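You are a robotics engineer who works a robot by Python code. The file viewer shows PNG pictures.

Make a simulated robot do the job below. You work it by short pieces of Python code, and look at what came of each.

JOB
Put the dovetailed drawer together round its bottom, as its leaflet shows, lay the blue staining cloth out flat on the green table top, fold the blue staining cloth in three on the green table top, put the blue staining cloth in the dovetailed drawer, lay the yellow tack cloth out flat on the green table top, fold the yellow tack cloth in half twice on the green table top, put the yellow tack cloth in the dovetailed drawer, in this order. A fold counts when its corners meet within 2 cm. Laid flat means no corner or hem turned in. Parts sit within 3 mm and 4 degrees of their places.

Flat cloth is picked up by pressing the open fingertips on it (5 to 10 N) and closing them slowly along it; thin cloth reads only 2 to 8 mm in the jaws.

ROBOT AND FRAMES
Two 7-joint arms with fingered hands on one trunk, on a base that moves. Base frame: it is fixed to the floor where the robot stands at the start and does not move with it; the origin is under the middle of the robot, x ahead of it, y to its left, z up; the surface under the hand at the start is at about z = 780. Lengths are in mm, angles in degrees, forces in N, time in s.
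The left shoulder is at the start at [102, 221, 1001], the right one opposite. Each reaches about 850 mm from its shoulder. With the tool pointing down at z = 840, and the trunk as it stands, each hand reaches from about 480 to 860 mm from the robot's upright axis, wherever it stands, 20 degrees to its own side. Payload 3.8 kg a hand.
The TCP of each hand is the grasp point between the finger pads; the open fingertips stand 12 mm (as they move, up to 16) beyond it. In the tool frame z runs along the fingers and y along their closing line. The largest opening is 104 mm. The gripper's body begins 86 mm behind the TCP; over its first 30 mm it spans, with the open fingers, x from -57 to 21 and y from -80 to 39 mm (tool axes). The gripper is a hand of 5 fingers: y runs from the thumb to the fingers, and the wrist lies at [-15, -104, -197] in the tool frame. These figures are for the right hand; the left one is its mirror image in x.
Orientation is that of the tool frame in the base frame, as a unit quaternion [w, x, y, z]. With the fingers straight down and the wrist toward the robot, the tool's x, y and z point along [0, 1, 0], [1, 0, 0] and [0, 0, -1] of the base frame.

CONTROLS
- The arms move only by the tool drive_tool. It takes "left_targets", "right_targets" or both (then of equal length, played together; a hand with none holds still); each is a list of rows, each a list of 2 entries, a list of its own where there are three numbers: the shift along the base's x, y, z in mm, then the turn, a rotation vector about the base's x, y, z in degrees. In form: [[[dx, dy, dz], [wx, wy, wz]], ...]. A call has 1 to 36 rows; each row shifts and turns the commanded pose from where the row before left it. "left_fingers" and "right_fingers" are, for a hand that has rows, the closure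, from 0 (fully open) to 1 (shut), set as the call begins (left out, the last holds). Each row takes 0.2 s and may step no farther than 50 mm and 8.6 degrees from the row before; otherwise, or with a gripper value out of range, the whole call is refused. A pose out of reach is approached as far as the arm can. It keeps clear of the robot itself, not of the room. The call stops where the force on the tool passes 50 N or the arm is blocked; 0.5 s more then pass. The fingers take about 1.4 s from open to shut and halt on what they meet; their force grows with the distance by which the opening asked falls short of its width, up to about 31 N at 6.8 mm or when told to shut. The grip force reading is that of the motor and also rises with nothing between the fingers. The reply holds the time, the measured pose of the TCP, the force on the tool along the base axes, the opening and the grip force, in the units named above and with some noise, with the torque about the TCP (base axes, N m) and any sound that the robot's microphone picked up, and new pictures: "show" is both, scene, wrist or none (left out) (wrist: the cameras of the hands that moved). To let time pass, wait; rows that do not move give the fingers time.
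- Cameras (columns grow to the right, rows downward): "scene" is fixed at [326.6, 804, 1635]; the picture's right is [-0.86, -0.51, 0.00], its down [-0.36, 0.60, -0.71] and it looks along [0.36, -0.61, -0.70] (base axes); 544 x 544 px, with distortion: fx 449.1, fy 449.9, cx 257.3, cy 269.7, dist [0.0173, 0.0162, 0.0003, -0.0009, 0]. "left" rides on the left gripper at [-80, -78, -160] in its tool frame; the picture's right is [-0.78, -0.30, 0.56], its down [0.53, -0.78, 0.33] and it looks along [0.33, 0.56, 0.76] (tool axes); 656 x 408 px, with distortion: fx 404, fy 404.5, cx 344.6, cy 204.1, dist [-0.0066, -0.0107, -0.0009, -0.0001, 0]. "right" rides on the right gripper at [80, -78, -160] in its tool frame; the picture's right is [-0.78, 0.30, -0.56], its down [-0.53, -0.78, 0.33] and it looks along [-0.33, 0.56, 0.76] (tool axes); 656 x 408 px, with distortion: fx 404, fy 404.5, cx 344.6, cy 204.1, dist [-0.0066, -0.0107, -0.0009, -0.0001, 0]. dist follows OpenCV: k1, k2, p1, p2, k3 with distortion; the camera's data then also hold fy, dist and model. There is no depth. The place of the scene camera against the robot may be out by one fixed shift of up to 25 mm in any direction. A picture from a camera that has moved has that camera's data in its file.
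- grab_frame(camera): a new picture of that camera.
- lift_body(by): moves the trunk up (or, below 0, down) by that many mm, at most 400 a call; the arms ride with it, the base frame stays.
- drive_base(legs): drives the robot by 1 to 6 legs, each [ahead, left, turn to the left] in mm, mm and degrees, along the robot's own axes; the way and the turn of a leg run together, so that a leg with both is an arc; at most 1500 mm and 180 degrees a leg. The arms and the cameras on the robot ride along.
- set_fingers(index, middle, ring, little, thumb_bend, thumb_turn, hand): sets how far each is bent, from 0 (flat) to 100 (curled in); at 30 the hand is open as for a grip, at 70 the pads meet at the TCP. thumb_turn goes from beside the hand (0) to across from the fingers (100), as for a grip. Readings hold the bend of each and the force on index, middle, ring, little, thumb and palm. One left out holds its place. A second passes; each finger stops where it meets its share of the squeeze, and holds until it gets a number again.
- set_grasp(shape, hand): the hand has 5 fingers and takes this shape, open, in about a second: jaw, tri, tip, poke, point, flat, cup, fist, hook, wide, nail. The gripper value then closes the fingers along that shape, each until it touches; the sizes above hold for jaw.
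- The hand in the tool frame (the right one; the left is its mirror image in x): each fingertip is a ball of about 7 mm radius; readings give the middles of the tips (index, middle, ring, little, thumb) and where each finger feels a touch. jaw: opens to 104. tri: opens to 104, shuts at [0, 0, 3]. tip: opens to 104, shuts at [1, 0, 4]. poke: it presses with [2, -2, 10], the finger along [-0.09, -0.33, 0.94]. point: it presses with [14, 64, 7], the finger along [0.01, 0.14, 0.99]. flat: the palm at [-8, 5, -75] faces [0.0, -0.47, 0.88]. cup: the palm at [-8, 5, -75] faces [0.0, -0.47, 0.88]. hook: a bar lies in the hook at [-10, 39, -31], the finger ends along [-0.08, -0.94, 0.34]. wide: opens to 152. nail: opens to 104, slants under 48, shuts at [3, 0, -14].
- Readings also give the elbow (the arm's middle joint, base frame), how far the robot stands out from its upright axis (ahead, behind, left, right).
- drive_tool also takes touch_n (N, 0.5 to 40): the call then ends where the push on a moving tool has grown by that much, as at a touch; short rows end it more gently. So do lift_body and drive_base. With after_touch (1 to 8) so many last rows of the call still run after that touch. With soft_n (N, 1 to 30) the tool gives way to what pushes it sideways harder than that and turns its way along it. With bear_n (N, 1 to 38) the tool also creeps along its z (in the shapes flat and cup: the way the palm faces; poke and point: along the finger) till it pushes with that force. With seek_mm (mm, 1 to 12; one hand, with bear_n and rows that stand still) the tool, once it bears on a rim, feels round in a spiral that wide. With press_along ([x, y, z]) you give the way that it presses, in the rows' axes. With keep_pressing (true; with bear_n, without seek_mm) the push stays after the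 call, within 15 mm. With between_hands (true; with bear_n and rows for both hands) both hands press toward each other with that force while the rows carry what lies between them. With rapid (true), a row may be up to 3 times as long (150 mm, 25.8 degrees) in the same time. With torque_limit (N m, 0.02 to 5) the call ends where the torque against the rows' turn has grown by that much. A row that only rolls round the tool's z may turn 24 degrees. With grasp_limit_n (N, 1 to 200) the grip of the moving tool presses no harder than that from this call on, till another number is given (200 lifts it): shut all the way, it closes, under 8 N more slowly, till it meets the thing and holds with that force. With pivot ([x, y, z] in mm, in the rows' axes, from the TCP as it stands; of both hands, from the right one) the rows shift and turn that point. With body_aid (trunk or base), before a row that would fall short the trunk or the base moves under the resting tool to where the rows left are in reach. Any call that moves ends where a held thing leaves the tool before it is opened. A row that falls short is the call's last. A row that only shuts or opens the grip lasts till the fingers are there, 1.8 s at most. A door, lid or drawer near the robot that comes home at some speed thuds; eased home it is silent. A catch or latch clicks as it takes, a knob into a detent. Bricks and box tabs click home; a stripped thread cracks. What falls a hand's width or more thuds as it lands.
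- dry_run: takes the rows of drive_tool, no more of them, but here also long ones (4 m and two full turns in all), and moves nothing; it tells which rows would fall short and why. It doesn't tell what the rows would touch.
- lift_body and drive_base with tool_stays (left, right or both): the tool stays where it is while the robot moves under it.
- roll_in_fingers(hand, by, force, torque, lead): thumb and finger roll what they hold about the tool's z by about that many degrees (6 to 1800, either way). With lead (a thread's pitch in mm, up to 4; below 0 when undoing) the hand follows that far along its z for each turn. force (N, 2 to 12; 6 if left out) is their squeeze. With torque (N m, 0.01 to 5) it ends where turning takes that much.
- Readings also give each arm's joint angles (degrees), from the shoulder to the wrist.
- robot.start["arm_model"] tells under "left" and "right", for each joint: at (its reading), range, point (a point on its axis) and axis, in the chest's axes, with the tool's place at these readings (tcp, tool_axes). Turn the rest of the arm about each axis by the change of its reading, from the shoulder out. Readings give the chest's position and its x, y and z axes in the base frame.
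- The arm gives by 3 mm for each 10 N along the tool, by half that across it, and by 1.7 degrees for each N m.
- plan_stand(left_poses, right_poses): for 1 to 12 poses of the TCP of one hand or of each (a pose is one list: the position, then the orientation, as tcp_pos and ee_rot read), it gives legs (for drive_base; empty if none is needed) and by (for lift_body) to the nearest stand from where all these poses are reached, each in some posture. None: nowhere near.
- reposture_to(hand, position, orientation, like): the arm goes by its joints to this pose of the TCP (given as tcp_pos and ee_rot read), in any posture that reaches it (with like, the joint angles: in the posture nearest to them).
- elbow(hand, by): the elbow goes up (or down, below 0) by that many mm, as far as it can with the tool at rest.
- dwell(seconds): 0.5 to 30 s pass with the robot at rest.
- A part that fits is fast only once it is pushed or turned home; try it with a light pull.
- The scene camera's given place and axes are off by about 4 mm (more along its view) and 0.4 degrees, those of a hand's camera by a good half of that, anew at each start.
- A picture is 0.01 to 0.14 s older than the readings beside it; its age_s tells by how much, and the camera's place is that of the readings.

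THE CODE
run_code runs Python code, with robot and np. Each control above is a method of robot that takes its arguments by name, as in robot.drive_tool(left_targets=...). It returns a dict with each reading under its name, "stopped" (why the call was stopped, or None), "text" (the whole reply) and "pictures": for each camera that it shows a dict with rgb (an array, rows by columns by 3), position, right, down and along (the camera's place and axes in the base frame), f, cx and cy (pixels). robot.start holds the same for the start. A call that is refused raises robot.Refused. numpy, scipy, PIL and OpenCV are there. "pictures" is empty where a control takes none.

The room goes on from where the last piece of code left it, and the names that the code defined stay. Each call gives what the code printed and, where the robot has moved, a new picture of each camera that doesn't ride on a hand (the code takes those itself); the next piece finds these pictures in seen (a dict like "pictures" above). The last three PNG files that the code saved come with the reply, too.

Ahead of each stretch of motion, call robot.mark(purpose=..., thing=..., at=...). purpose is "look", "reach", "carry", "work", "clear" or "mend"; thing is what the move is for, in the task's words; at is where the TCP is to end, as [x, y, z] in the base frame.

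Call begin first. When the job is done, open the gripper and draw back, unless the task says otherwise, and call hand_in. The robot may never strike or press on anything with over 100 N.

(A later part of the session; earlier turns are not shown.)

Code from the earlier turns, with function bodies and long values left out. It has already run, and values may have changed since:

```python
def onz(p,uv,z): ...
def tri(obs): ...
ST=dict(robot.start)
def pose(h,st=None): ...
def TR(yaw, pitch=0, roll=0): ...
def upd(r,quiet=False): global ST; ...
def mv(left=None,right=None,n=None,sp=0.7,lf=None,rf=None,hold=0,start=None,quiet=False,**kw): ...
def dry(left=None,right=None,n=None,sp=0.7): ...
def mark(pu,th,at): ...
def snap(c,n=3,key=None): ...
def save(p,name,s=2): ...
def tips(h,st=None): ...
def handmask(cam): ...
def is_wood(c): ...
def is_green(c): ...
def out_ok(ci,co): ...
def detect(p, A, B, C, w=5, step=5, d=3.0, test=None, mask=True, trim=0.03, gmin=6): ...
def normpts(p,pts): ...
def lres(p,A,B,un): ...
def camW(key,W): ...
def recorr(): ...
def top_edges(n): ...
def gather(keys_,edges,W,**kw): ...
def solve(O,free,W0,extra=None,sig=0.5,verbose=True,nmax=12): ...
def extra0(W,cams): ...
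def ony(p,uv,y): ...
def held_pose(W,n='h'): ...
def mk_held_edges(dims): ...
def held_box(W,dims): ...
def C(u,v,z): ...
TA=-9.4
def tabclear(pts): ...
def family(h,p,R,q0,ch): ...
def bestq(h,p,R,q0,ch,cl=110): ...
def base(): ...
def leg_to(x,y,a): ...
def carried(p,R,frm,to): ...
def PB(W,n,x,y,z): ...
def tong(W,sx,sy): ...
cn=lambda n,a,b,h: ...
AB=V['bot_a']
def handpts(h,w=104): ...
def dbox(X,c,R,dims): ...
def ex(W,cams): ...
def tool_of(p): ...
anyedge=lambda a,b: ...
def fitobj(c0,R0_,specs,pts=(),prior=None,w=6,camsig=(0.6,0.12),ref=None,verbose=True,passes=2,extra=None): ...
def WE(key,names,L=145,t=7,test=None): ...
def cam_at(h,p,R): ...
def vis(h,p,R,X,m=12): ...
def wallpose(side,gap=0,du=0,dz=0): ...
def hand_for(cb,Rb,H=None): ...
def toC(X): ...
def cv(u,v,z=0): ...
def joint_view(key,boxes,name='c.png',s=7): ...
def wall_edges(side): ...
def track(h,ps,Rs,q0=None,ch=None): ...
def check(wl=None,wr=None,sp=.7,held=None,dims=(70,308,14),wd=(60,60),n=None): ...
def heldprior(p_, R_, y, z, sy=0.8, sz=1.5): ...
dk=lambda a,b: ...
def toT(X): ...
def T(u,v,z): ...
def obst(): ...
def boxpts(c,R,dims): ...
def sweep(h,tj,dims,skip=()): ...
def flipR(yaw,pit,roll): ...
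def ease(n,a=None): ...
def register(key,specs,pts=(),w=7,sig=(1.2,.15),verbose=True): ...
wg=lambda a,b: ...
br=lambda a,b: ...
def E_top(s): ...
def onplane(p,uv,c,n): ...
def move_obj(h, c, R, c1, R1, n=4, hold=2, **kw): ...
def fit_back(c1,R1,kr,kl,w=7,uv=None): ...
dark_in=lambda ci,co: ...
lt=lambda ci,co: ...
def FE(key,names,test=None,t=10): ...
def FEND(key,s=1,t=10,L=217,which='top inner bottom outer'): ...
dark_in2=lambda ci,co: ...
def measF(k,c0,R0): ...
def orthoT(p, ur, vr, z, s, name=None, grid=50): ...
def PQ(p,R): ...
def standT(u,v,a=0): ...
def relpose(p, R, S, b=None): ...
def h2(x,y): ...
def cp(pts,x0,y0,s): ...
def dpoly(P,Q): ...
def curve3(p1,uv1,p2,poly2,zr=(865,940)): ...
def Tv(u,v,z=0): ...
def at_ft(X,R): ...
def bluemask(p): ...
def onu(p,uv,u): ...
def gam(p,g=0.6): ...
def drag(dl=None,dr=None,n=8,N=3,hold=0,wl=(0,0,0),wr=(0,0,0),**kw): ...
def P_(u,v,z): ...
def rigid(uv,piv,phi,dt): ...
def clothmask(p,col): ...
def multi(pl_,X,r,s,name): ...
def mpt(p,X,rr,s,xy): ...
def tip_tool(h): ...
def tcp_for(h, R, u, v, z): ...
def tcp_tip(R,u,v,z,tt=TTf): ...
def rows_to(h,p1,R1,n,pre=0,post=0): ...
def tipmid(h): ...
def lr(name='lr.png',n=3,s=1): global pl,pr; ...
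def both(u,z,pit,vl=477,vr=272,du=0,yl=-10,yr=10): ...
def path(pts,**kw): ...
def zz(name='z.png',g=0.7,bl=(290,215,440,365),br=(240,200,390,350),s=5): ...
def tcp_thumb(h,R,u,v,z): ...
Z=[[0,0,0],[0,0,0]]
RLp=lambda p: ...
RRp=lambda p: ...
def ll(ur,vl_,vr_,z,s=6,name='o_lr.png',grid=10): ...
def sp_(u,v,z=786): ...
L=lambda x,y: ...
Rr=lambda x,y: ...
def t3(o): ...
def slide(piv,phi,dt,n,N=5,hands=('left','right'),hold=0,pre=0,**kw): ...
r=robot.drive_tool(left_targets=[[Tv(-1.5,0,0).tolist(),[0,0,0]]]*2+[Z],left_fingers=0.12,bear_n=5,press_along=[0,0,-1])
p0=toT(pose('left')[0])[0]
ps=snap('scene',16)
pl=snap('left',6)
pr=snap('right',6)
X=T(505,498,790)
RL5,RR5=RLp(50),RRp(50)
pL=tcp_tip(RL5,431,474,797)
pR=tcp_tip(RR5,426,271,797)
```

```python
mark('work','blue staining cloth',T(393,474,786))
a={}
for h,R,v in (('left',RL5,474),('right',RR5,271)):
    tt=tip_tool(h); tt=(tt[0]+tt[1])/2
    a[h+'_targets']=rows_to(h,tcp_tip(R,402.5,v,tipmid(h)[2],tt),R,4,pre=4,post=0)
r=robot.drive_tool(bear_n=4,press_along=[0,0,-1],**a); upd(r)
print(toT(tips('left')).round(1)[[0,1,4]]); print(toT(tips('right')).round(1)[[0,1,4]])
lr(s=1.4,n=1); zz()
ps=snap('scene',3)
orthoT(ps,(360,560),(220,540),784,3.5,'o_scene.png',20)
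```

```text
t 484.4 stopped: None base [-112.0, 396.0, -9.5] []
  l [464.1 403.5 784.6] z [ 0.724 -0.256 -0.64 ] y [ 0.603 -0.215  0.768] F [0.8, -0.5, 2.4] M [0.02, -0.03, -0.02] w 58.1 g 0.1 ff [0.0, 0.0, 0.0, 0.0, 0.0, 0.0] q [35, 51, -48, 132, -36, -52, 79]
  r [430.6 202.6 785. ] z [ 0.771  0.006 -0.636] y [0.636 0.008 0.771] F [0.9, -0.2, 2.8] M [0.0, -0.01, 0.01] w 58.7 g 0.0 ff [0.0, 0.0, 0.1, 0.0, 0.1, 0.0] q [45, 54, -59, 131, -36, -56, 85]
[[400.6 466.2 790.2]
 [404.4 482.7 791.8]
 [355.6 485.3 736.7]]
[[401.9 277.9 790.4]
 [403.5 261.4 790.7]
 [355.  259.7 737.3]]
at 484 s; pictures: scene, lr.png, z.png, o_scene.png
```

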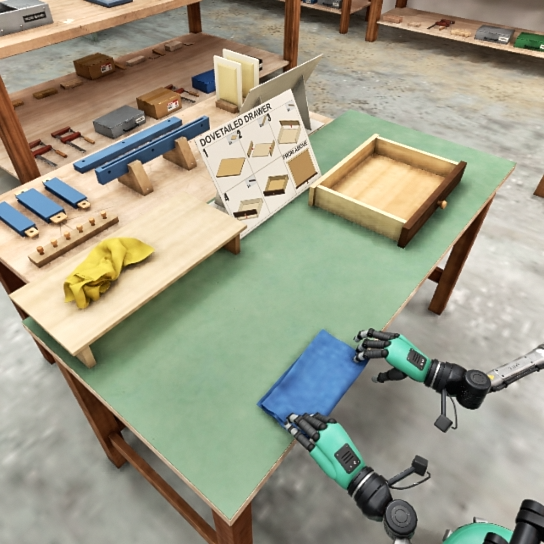

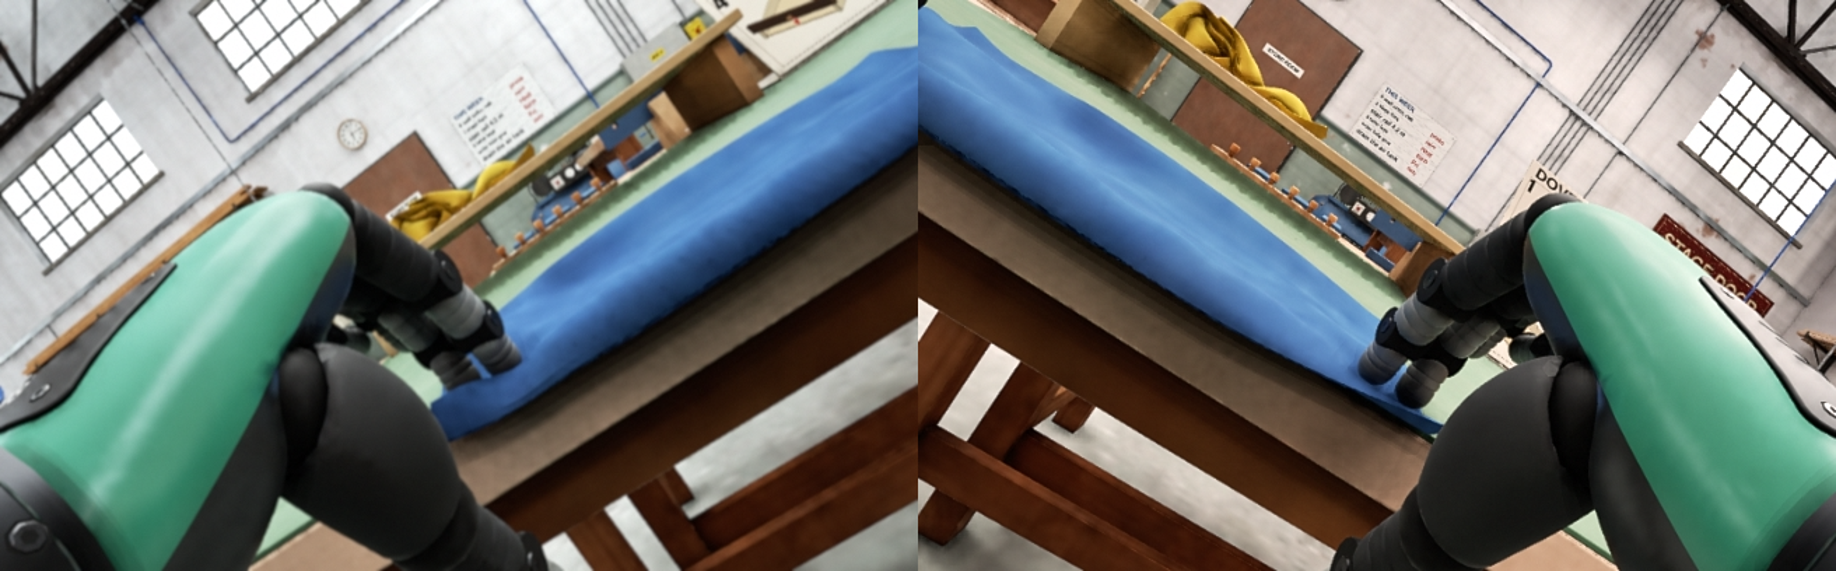

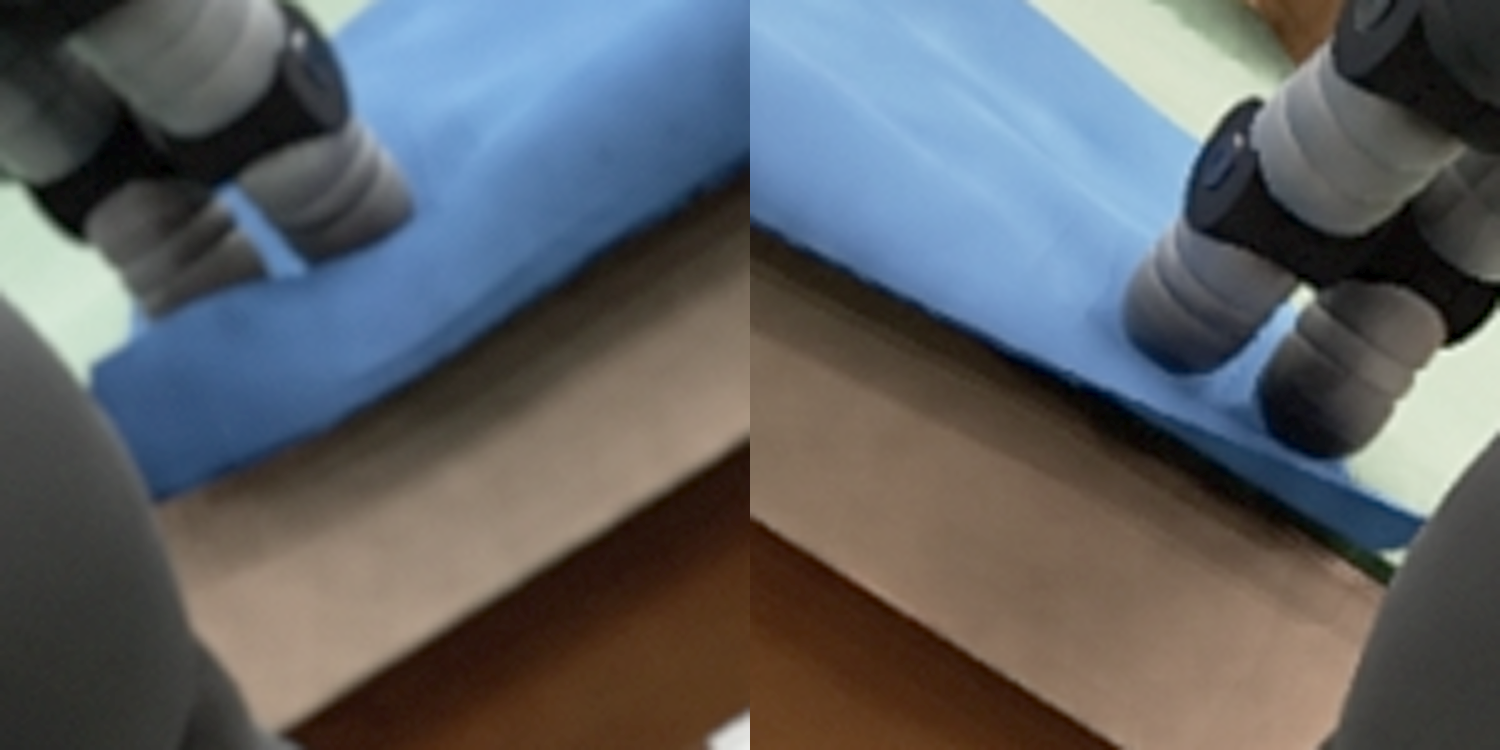

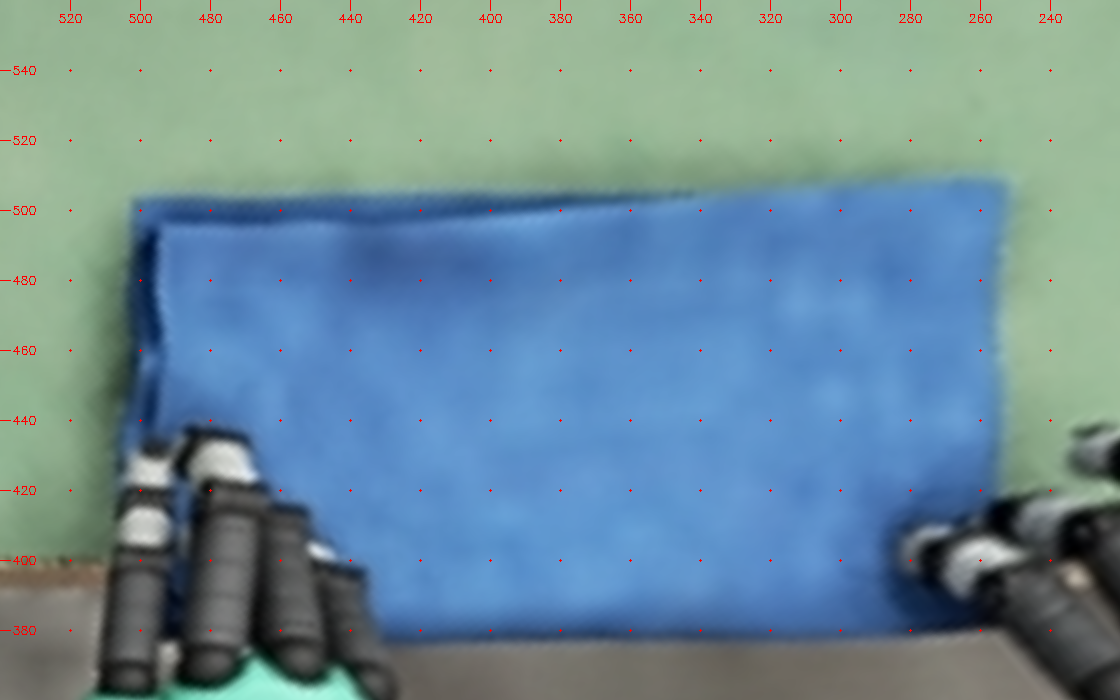

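```python
zl=toT(onu(pl,(290+350/5,215+410/5),383))[0]; zr=toT(onu(pr,(240+(1200-750)/5,200+430/5),381))[0]
print(zl,zr)
if zl[2]>772 and zr[2]>772:
    mark('reach','blue staining cloth',T(393,474,786))
    upd(robot.set_fingers(thumb_bend=82,hand='left'))
    upd(robot.set_fingers(thumb_bend=82,hand='right'))
    print(tip_tool('left').round(1)[[0,1,4]]); print(tip_tool('right').round(1)[[0,1,4]])
    print(ST['text'])
    lr(s=1.4,n=1); zz()
```

```text
[383.         470.83357719 778.03495803] [381.         274.52481781 783.36412842]
t 485.5 stopped: None base [-112.0, 396.0, -9.5] []
  l [464.3 402.  784.5] z [ 0.725 -0.26  -0.638] y [ 0.6   -0.215  0.77 ] F [-0.2, -1.5, 4.2] M [-0.05, -0.05, 0.01] w 2.6 g 0.0 ff [0.1, 0.1, 0.0, 0.0, 0.0, 0.1] q [35, 51, -48, 132, -36, -52, 79]
  r [430.5 202.6 785.1] z [ 0.77   0.007 -0.638] y [0.638 0.009 0.77 ] F [0.6, -0.5, 2.8] M [0.0, -0.03, 0.01] w 58.5 g 0.0 ff [0.0, 0.1, 0.0, 0.0, 0.0, 0.1] q [45, 54, -59, 132, -36, -56, 85]
t 486.9 stopped: None base [-112.0, 396.0, -9.5] []
  l [464.2 402.1 784.6] z [ 0.726 -0.256 -0.638] y [ 0.601 -0.214  0.77 ] F [0.6, -0.7, 4.0] M [0.04, -0.09, 0.02] w 2.1 g 0.1 ff [0.0, 0.1, 0.0, 0.1, 0.1, 0.1] q [35, 51, -48, 132, -36, -52, 79]
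  r [432.4 203.1 785. ] z [ 0.771  0.006 -0.636] y [0.636 0.008 0.771] F [1.9, -0.4, 3.4] M [-0.04, -0.04, 0.01] w 3.0 g 0.0 ff [0.1, 0.0, 0.0, 0.0, 0.0, 0.0] q [45, 54, -59, 132, -36, -56, 85]
[[-7.  17.   6. ]
 [11.6 15.   5.5]
 [-4.9  0.9 -0.4]]
[[  7.5  16.5   5.4]
 [-11.6  14.7   4.3]
 [  4.9  -0.2   0.1]]
time_s: 486.9
left_tcp_pos: [464.2, 402.1, 784.6]
left_ee_rot: [0.347, 0.739, 0.522, 0.246]
left_force: [0.6, -0.7, 4.0]
left_mean force: [0.11, -0.03, 3.88]
left_ft_torque: [0.04, -0.09, 0.02]
left_width: 2.1
left_finger_force: 0.1
left_shape: fingers
left_bend: [61.0, 63.0, 45.0, 45.0, 74.0, 100.0]
left_finger forces: [0.0, 0.1, 0.0, 0.1, 0.1, 0.1]
left_fingertips: [[-7.0, 17.0, 6.0], [11.6, 15.0, 5.5], [27.7, 40.2, 0.0], [42.7, 41.9, -11.1], [-4.9, 0.9, -0.4]]
left_joint angles: [34.9, 50.7, -48.4, 132.0, -36.2, -52.2, 78.6]
left_elbow: [139.5, 793.7, 811.1]
right_tcp_pos: [432.4, 203.1, 785.0]
right_ee_rot: [0.301, 0.636, 0.643, 0.302]
right_force: [1.9, -0.4, 3.4]
right_mean force: [0.48, 0.07, 3.08]
right_ft_torque: [-0.04, -0.04, 0.01]
right_width: 3.0
right_finger_force: 0.0
right_shape: fingers
right_bend: [61.0, 63.0, 45.0, 45.0, 75.0, 100.0]
right_finger forces: [0.1, 0.0, 0.0, 0.0, 0.0, 0.0]
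right_fingertips: [[7.5, 16.5, 5.4], [-11.6, 14.7, 4.3], [-27.0, 39.8, -0.9], [-42.2, 41.7, -12.1], [4.9, -0.2, 0.1]]
right_joint angles: [45.4, 54.5, -59.0, 131.5, -36.1, -55.8, 84.8]
right_elbow: [11.4, -76.5, 833.7]
trunk travel left (down, up): [-98.0, 359.0]
robot x, y, heading: [-112.0, 396.0, -9.5]
stands out: [607.0, 365.0, 505.0, 514.0]
chest position: [-47.8, 385.6, 1009.7]
chest axes: [[0.9309, -0.1599, -0.3285], [0.1693, 0.9856, 0.0], [0.3237, -0.0556, 0.9445]]
at 487 s; pictures: scene, lr.png, z.png
```

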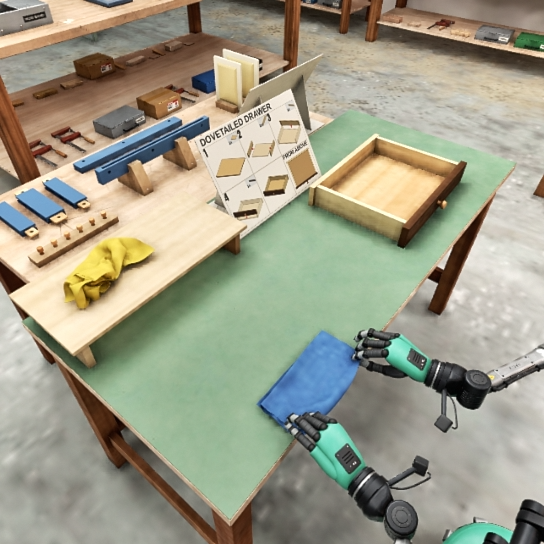

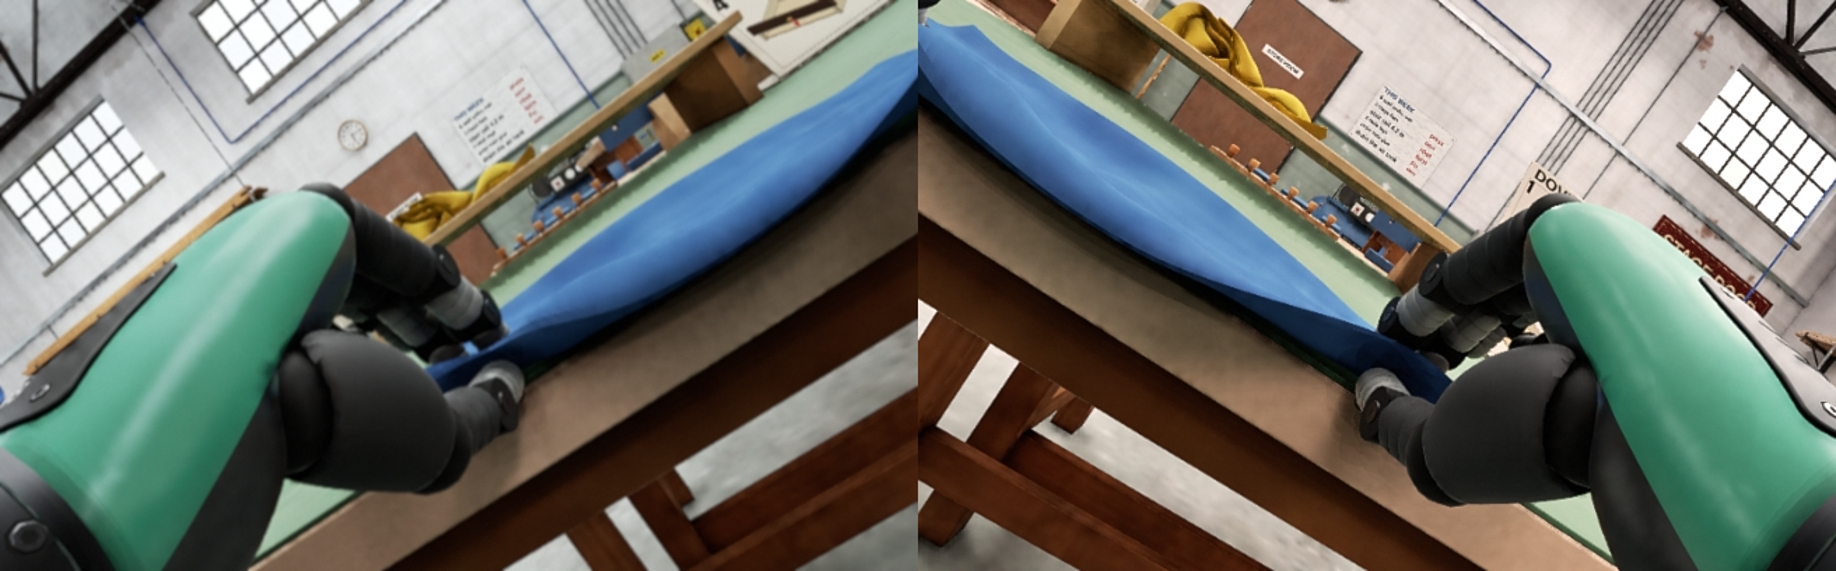

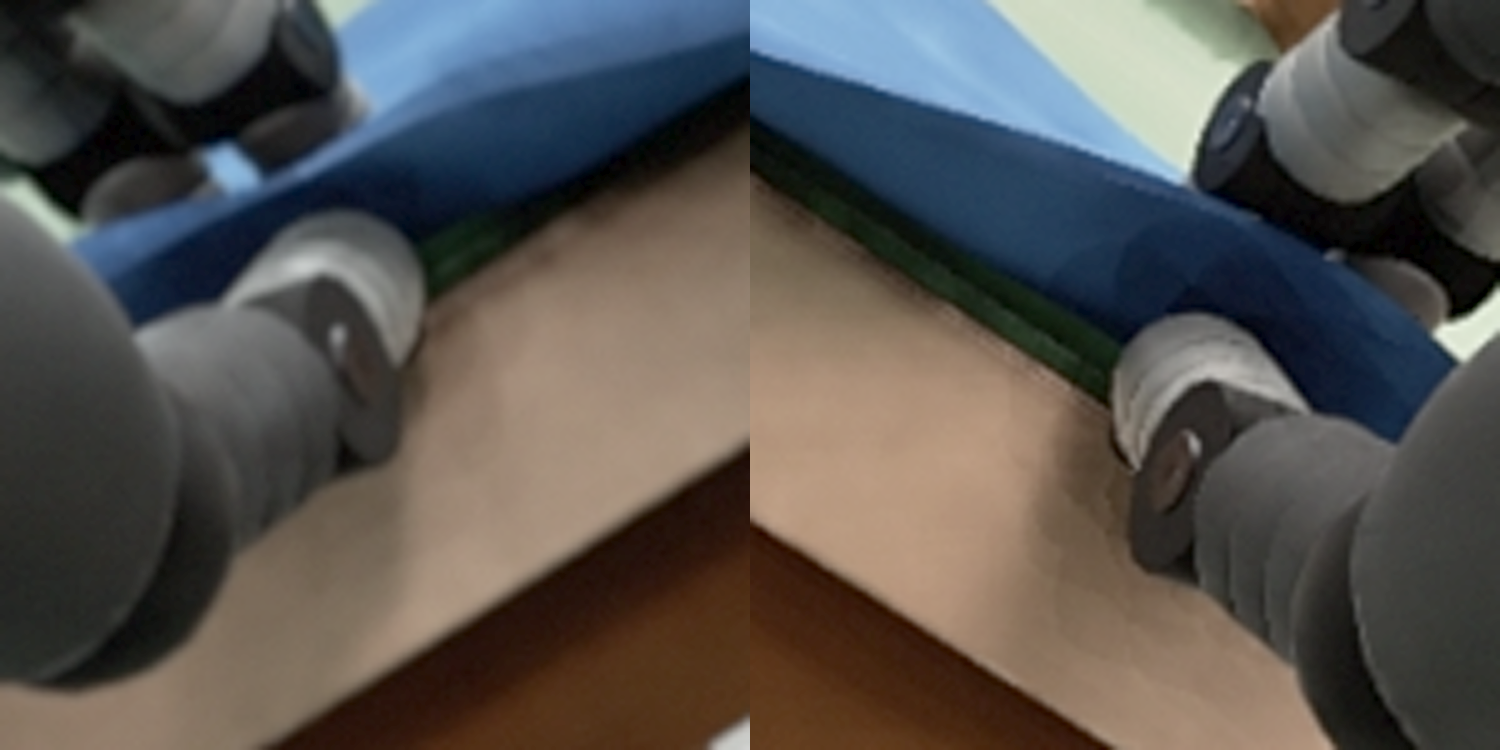

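```python
mark('carry','blue staining cloth',C(30,0,808))
mv(left=[(T(396,474,815),RLp(40))],right=[(T(396,271,815),RRp(40))],n=3)
print(tip_tool('left').round(1)[[0,1,4]]); print(tip_tool('right').round(1)[[0,1,4]]); print(ST['left_bend'],ST['right_bend'])
lr(s=1.4,n=1)
print(toT(C(0,0,792)),toT(C(145,185,792)),toT(C(145,-185,792)),toT(C(-145,185,792)),toT(C(-145,-185,792)))
```

```text
t 488.0 stopped: None base [-112.1, 396.0, -9.5] []
  l [467.6 403.2 813.1] z [ 0.601 -0.209 -0.771] y [ 0.729 -0.252  0.637] F [0.4, -0.6, -0.3] M [-0.01, 0.01, 0.03] w 1.3 g 0.0 ff [0.0, 0.1, 0.0, 0.1, 0.0, 0.1] q [45, 50, -46, 136, -9, -63, 64]
  r [434.7 201.5 813.7] z [ 0.643  0.006 -0.766] y [0.766 0.008 0.643] F [0.4, -1.6, 0.0] M [0.0, -0.01, 0.02] w 2.3 g 0.1 ff [0.0, 0.0, 0.0, 0.0, 0.0, 0.0] q [55, 55, -56, 135, -9, -62, 71]
[[-7.  17.   6. ]
 [11.5 13.1  5.4]
 [-4.3  3.  -0.5]]
[[  6.7  18.1   6.3]
 [-10.8  11.6   5.5]
 [  6.7   2.4  -1.7]]
[60.0, 64.0, 45.0, 45.0, 76.0, 100.0] [60.0, 65.0, 45.0, 45.0, 76.0, 100.0]
[[ 670.10527236 -348.10890413  792.        ]] [[ 810.05221266 -159.25749719  792.        ]] [[ 820.05239217 -529.12233252  792.        ]] [[ 520.15815254 -167.09547573  792.        ]] [[ 530.15833205 -536.96031106  792.        ]]
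at 488 s; pictures: scene, lr.png
```

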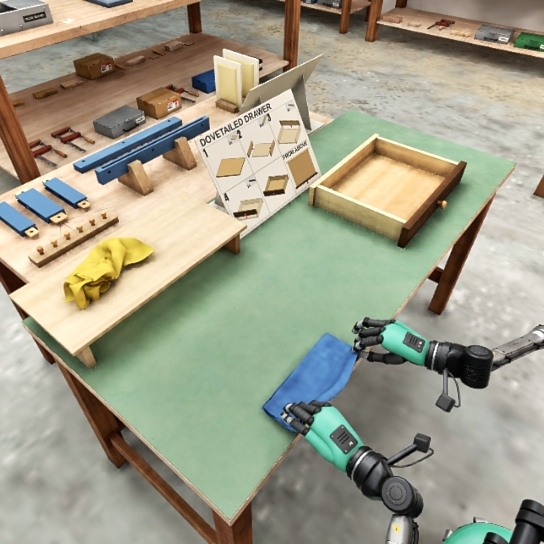

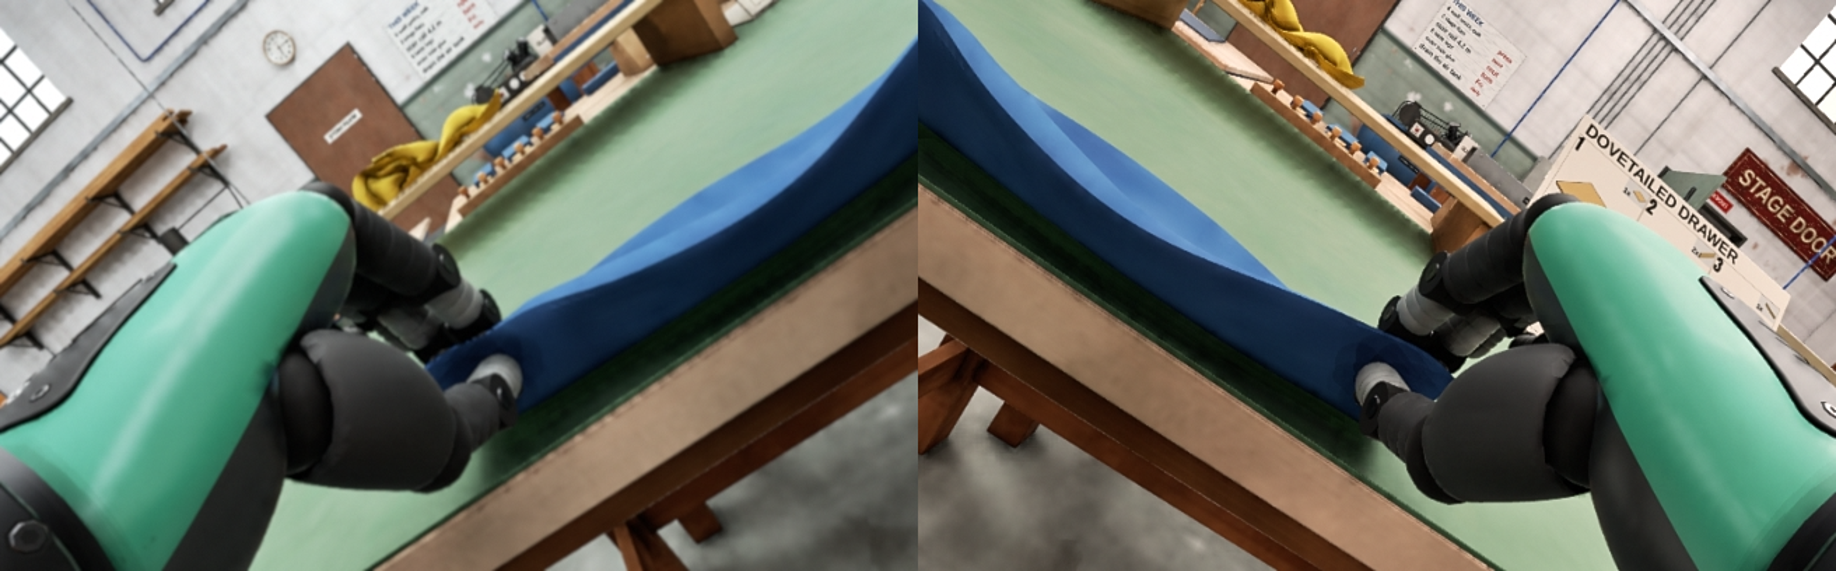

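```python
P=[(415,858,33),(452,895,27),(495,940,25),(560,985,25)]
wl=[(T(u,474.5,z),RLp(p)) for u,z,p in P]; wr=[(T(u,270.5,z),RRp(p)) for u,z,p in P]
check(wl,wr,wd=(5,5))
mv(left=wl,right=wr,n=10)
lr(s=1.4,n=1)
ps=snap('scene',2); multi([ps],T(560,400,930),[90],900,'m.png')
SD=standT(45,-348-17,1.55); print(SD, leg_to(*SD))
```

```text
left rows 9 maxerr 0 min margin 8 elbow clear 224 end q [ 90.  27. -42.  91.  33. -75.  32.] [306. 665. 930.]
right rows 9 maxerr 0 min margin 9 elbow clear 223 end q [ 94.  30. -49.  90.  37. -72.  36.] [190.  -6. 950.]
hand-hand [102, 102, 100, 98, 96, 95, 94, 94, 94, 94]
t 490.7 stopped: None base [-112.1, 396.0, -9.5] []
  l [630.5 378.4 986.2] z [ 0.396 -0.143 -0.907] y [ 0.856 -0.301  0.421] F [0.1, 0.4, 0.2] M [0.0, -0.02, 0.0] w 1.3 g 0.0 ff [0.1, 0.0, 0.0, 0.0, 0.0, 0.0] q [90, 27, -42, 91, 33, -75, 31]
  r [595.5 175.8 983.6] z [ 0.424  0.004 -0.906] y [0.906 0.012 0.424] F [-0.4, -0.7, -0.2] M [-0.02, -0.02, -0.02] w 2.3 g 0.1 ff [0.0, 0.0, 0.1, 0.1, 0.0, 0.0] q [94, 30, -49, 90, 37, -72, 35]
(np.float64(-15.218228945878508), np.float64(-367.4485072874168), -7.8500000000000005) [210.9, -740.1, 1.65]
at 492 s; pictures: scene, lr.png, m.png
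```

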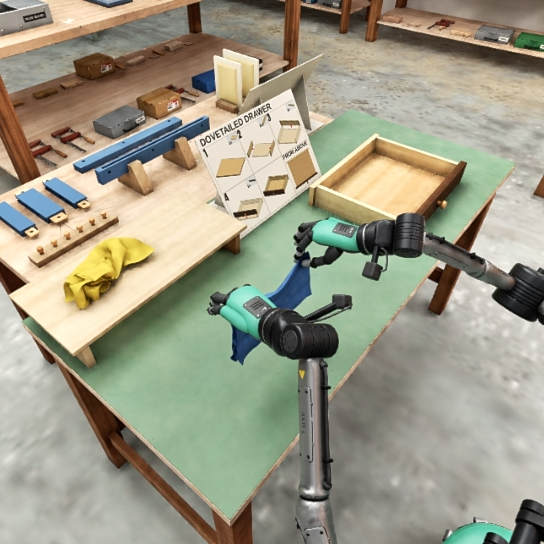

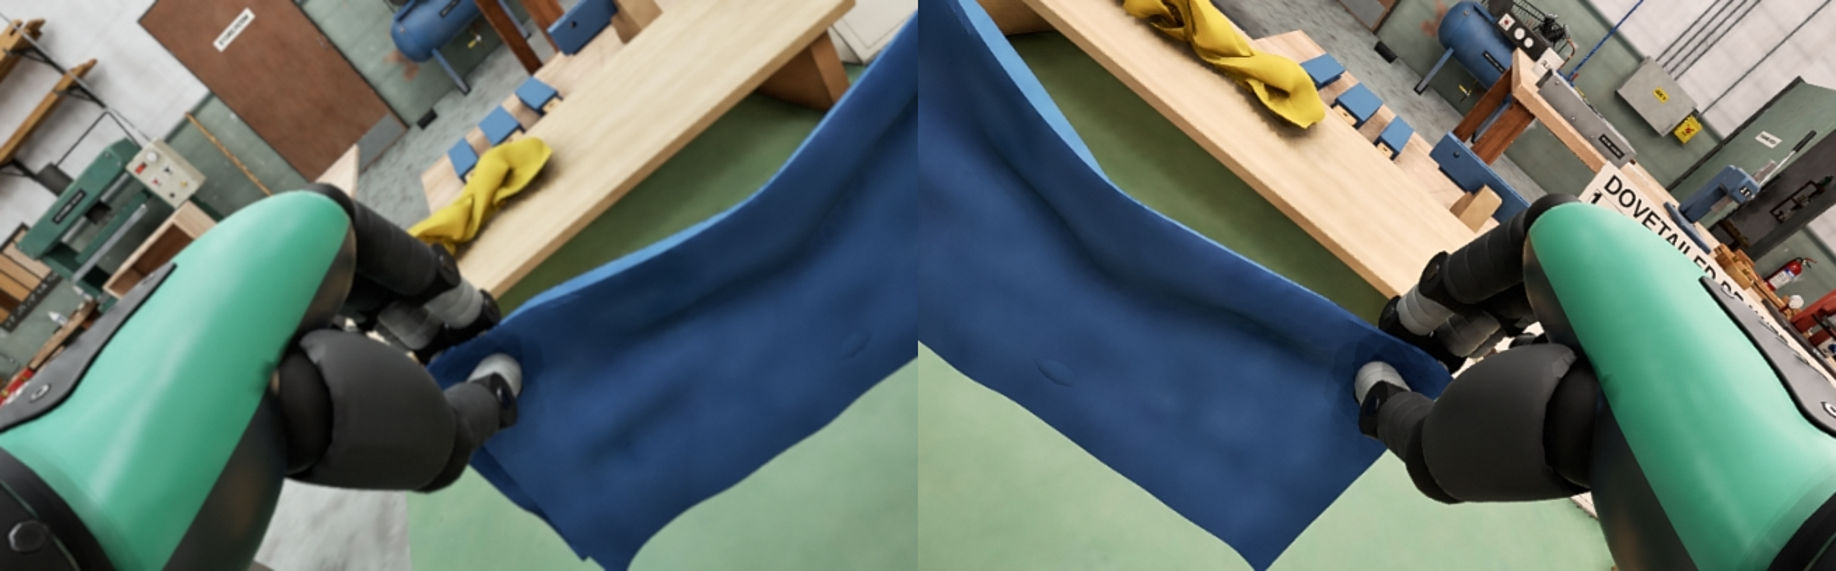

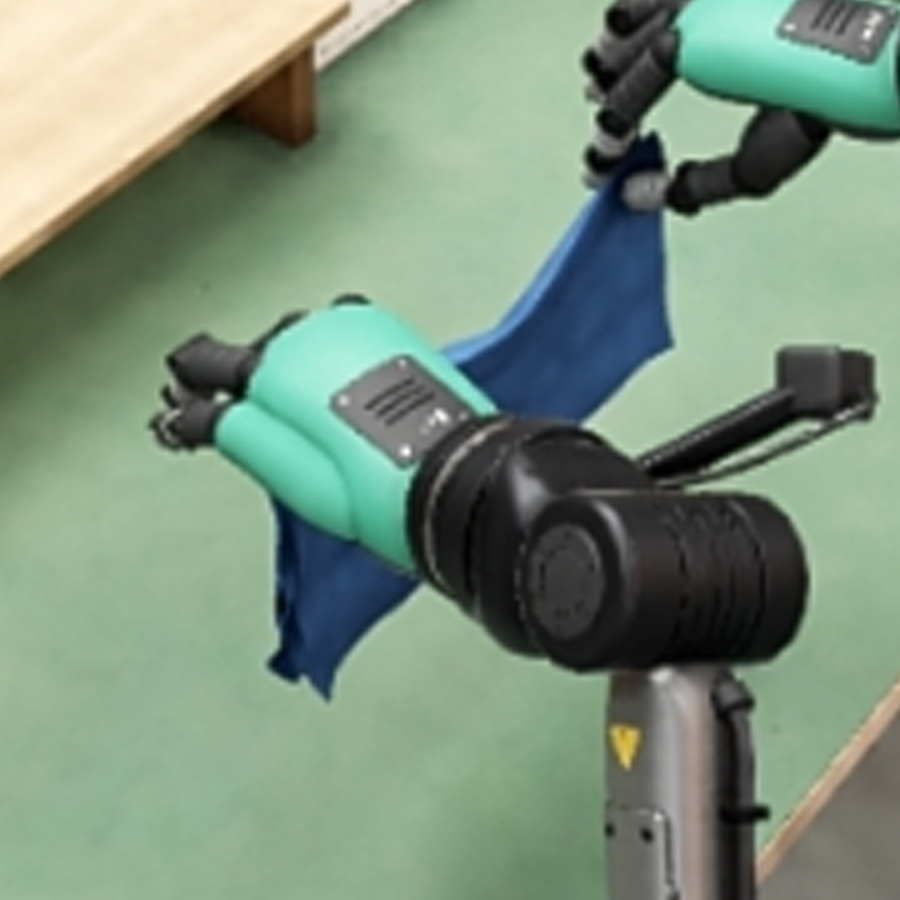

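```python
SD=standT(110,-348-15,1.55)
r=robot.drive_base(legs=[leg_to(*SD)]); upd(r)
print(toC(pose('left')[0]),toC(pose('right')[0]))
lr(s=1.4,n=1)
ps=snap('scene',2); multi([ps],C(80,0,880),[80],900,'m.png')
```

```text
t 496.0 stopped: None base [43.1, -371.0, -9.0] []
  l [ 786.4 -378.1  984.9] z [ 0.4   -0.135 -0.906] y [ 0.859 -0.289  0.423] F [0.5, 0.2, -0.9] M [-0.05, 0.01, 0.01] w 1.3 g 0.0 ff [0.1, 0.1, 0.0, 0.0, 0.0, 0.0] q [90, 27, -42, 91, 33, -75, 31]
  r [ 754.1 -581.1  983.9] z [ 0.42   0.017 -0.908] y [0.907 0.024 0.42 ] F [-0.1, -0.6, 0.3] M [-0.01, -0.01, 0.0] w 2.3 g 0.1 ff [0.0, 0.1, 0.0, 0.1, 0.0, 0.0] q [94, 30, -49, 90, 38, -72, 35]
[[170.22547349  98.96088686 984.9       ]] [[ 165.95839845 -106.5484367   983.9       ]]
at 497 s; pictures: scene, lr.png, m.png
```

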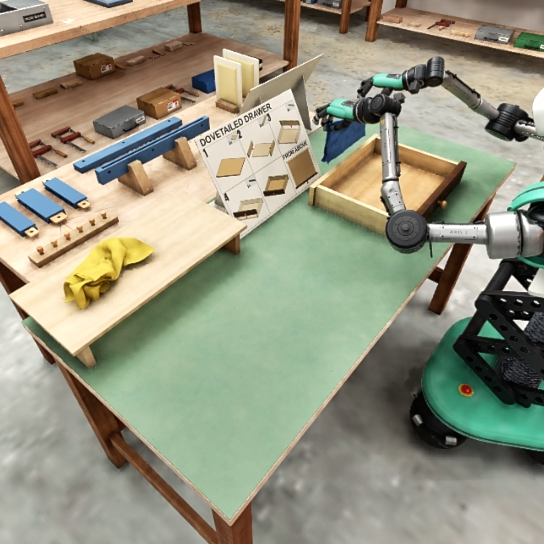

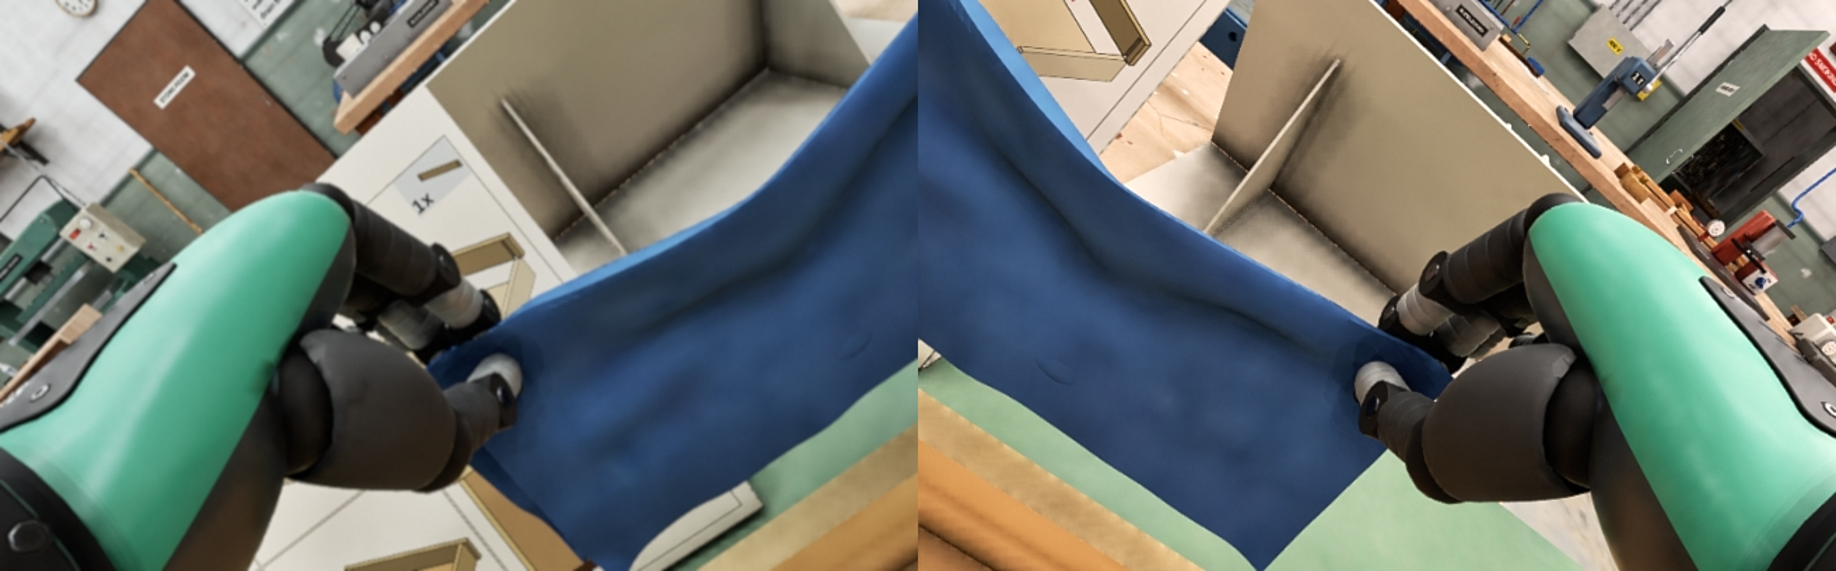

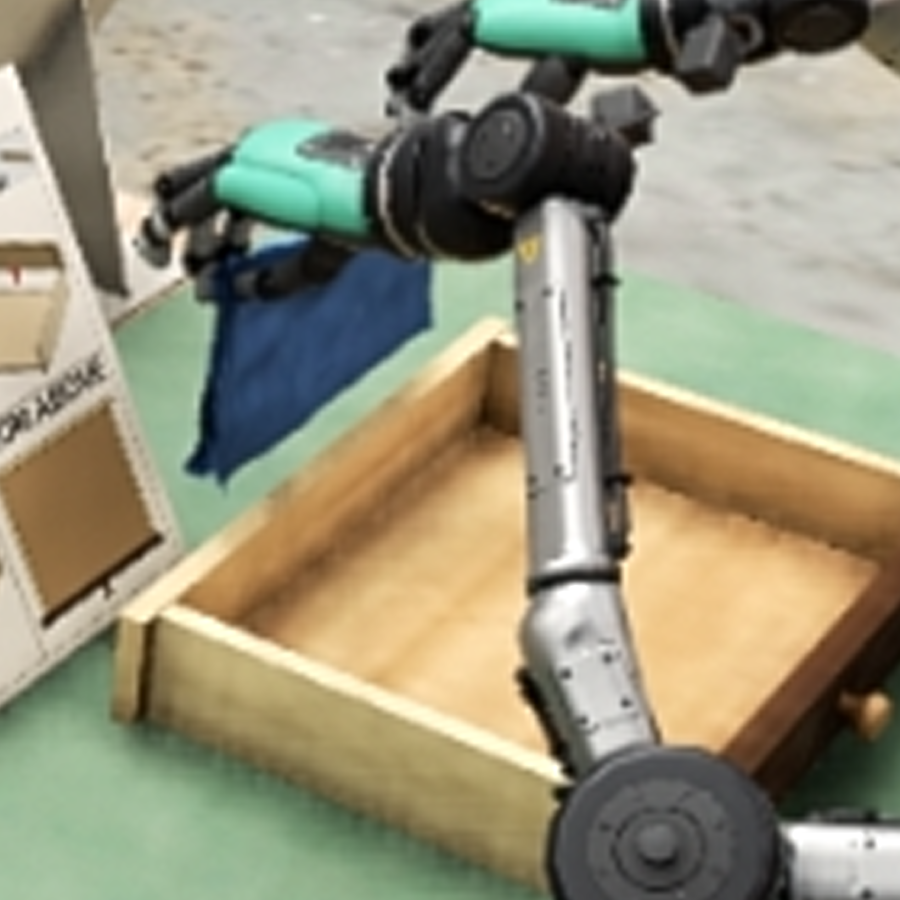

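```python
for nm,p,pts in (('L',pl,[L(700,571),L(918,425),L(918,490),L(800,571)]),('R',pr,[Rr(918,388),Rr(1130,571),Rr(918,450),Rr(1060,571)])):
    print(nm,[toC(onz(p,uv,850))[0].round(1).tolist() for uv in pts])
print('A tip',toC(tri([(pl,L(625,571)),(ps,mpt(ps,C(80,0,880),80,900,(222,485)))])[0] if isinstance(tri([(pl,L(625,571)),(ps,mpt(ps,C(80,0,880),80,900,(222,485)))]),tuple) else tri([(pl,L(625,571)),(ps,mpt(ps,C(80,0,880),80,900,(222,485)))])))
CL=lambda u,z,p,v=102:(C(u,v,z),TR(AB-10,p)); CR=lambda u,z,p,v=-102:(C(u,v,z),TR(AB+10,p))
P=[(183,978,25),(186,935,25),(160,922,25),(115,900,25),(70,862,25),(42,832,25),(30,814,25),(27,807,25)]
wl=[CL(*p) for p in P]; wr=[CR(*p) for p in P]
check(wl,wr,wd=(5,5)); dry(wl,wr)
for h,w in (('left',wl),('right',wr)):
    p,R=w[-1]; s=1 if h=='left' else -1
    print(h,'wrist',toC(p+R@np.array([15*s,-104,-197])).round(),'cam',toC(p+R@np.array([-80*s,-78,-160])).round())
```

```text
L [[160.1, 91.9, 850.0], [160.1, -14.3, 850.0], [140.2, 4.6, 850.0], [139.0, 57.7, 850.0]]
R [[158.5, 27.4, 850.0], [142.4, -82.1, 850.0], [139.1, 8.7, 850.0], [129.3, -59.7, 850.0]]
A tip [[160.0813233  112.9877113  881.00756146]]
left rows 10 maxerr 0 min margin 16 elbow clear 64 end q [ 57.  46. -45. 128.  14. -72.  53.] [359.   1. 837.]
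right rows 10 maxerr 0 min margin 17 elbow clear 83 end q [ 65.  49. -54. 127.  17. -69.  57.] [ 242. -831.  863.]
hand-hand [97, 95, 95, 95, 94, 94, 94, 94, 94, 94, 94]
10 rows; every row is in reach
left fingertips at the last pose, as now bent (base frame): [[660.0, -368.0, 810.0], [661.0, -350.0, 809.0], [688.0, -341.0, 825.0], [689.0, -325.0, 837.0], [645.0, -362.0, 811.0]]
right fingertips at the last pose, as now bent (base frame): [[636.0, -551.0, 808.0], [631.0, -570.0, 806.0], [655.0, -585.0, 823.0], [652.0, -601.0, 834.0], [618.0, -552.0, 807.0]]
left wrist [[-145.  148.  942.]] cam [[-123.   47.  919.]]
right wrist [[-145. -148.  942.]] cam [[-123.  -47.  919.]]
at 497 s; pictures: scene
```

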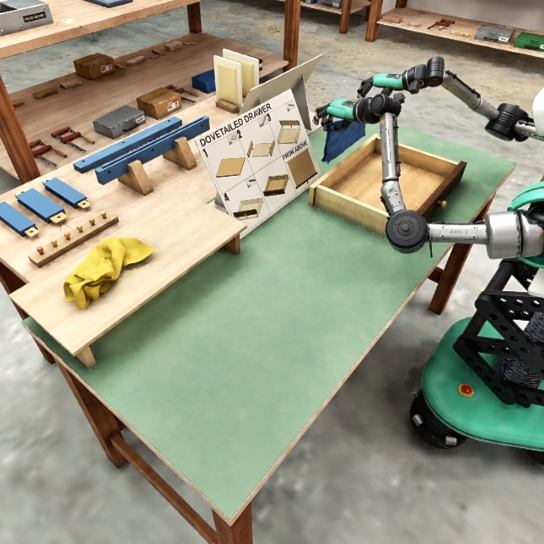

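```python
for pe in (20,15,10):
    P=[(183,978,25),(186,935,25),(160,922,25),(115,900,23),(70,862,(23+pe)/2),(42,832,pe),(30,814,pe),(27,807,pe)]
    wl=[CL(*p) for p in P]; wr=[CR(*p) for p in P]
    check(wl,wr,wd=(5,5))
print(ST['left_elbow'],ST['right_elbow'], toT(np.array(ST['left_elbow'])))
```

```text
left rows 10 maxerr 0 min margin 18 elbow clear 63 end q [ 60.  44. -45. 126.  21. -76.  50.] [370.  -7. 841.]
right rows 10 maxerr 0 min margin 20 elbow clear 88 end q [ 68.  47. -54. 124.  24. -72.  54.] [ 254. -827.  869.]
hand-hand [97, 95, 95, 95, 94, 93, 93, 92, 91, 91, 91]
left rows 10 maxerr 0 min margin 21 elbow clear 65 end q [ 63.  42. -45. 123.  26. -80.  48.] [381. -16. 846.]
right rows 10 maxerr 0 min margin 22 elbow clear 93 end q [ 71.  45. -54. 122.  30. -76.  52.] [ 266. -822.  874.]
hand-hand [97, 95, 95, 95, 94, 93, 92, 90, 88, 87, 87]
left rows 10 maxerr 0 min margin 24 elbow clear 70 end q [ 66.  40. -45. 120.  31. -84.  46.] [391. -26. 851.]
right rows 10 maxerr 0 min margin 26 elbow clear 97 end q [ 73.  43. -53. 118.  35. -80.  49.] [ 278. -815.  878.]
hand-hand [97, 95, 95, 95, 94, 93, 91, 88, 84, 83, 83]
[460.4, -98.4, 930.9] [348.3, -767.6, 949.5] [[470.28909789 -21.88342769 930.9       ]]
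at 497 s; pictures: none, as the robot has not moved
```

```python
r=robot.lift_body(by=70,tool_stays='both'); upd(r)
print(toC(pose('left')[0]),toC(pose('right')[0]),ST['left_elbow'],ST['right_elbow'],ST['chest position'])
P=[(183,975,25),(187,935,25),(160,922,25),(115,900,25),(70,862,25),(42,832,25),(30,814,25),(27,807,25)]
wl=[CL(*p) for p in P]; wr=[CR(*p) for p in P]
check(wl,wr,wd=(5,5))
```

```text
t 498.6 stopped: None base [43.2, -370.9, -9.0] []
  l [ 787.  -380.2  984.3] z [ 0.399 -0.137 -0.907] y [ 0.86  -0.288  0.421] F [0.2, -0.1, 0.0] M [-0.01, 0.02, -0.03] w 1.3 g 0.0 ff [0.1, 0.0, 0.0, 0.1, 0.0, 0.0] q [77, 27, -46, 86, 29, -64, 33]
  r [ 754.3 -582.1  980.3] z [ 0.42   0.017 -0.908] y [0.907 0.024 0.42 ] F [-0.4, -0.6, 0.5] M [-0.02, -0.01, 0.01] w 2.3 g 0.0 ff [0.0, 0.1, 0.0, 0.1, 0.0, 0.0] q [81, 30, -54, 85, 33, -61, 37]
[[171.1067127   96.96253318 984.3       ]] [[ 166.29312537 -107.51174241  980.3       ]] [417.9, -89.7, 986.4] [308.5, -764.4, 1002.0] [78.3, -376.9, 1090.8]
left rows 10 maxerr 0 min margin 28 elbow clear 130 end q [ 44.  43. -50. 116.   5. -59.  55.] [315.  -5. 898.]
right rows 10 maxerr 0 min margin 29 elbow clear 144 end q [ 52.  45. -58. 115.   6. -57.  60.] [ 207. -812.  920.]
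hand-hand [97, 95, 95, 94, 94, 94, 94, 94, 94, 94, 94]
at 499 s; pictures: scene
```

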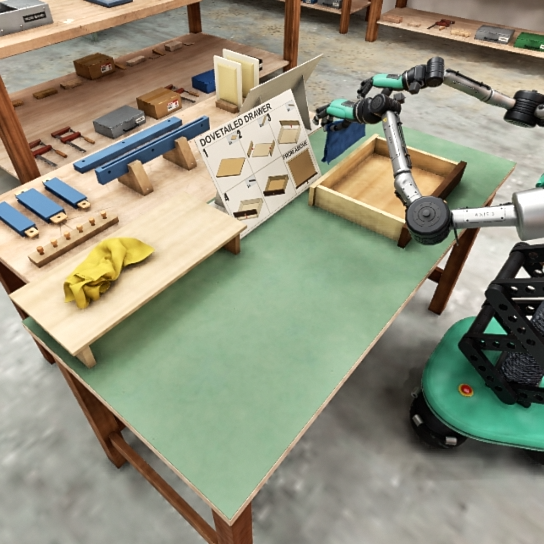

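```python
P=[(183,972,25),(187,940,25),(160,922,25),(120,892,25),(85,857,26),(60,830,27),(44,815,28),(26,806,30)]
wl=[CL(*p) for p in P]; wr=[CR(*p) for p in P]
mark('carry','blue staining cloth',C(26,102,806))
mv(left=wl,right=wr,n=18)
print(toC(pose('left')[0]),toC(pose('right')[0]))
lr(s=1.4,n=1)
ps=snap('scene',4); multi([ps],C(60,0,810),[60],900,'m.png')
```

```text
t 503.0 stopped: None base [43.1, -370.9, -9.0] []
  l [ 643.7 -355.   808.9] z [ 0.478 -0.149 -0.865] y [ 0.823 -0.268  0.501] F [0.5, 0.0, 0.8] M [-0.01, -0.03, 0.0] w 1.7 g 0.0 ff [0.0, 0.0, 0.0, 0.0, 0.0, 0.0] q [40, 43, -49, 118, -4, -55, 59]
  r [ 616.5 -557.1  808.7] z [ 0.495  0.019 -0.869] y [0.868 0.029 0.495] F [-0.4, -0.7, 0.1] M [0.01, -0.01, 0.01] w 2.3 g 0.0 ff [0.1, 0.0, 0.0, 0.0, 0.0, 0.1] q [48, 45, -57, 116, -1, -54, 64]
[[ 25.70763653 102.35128513 808.9       ]] [[  26.36981282 -101.56980628  808.7       ]]
at 503 s; pictures: scene, lr.png, m.png
```

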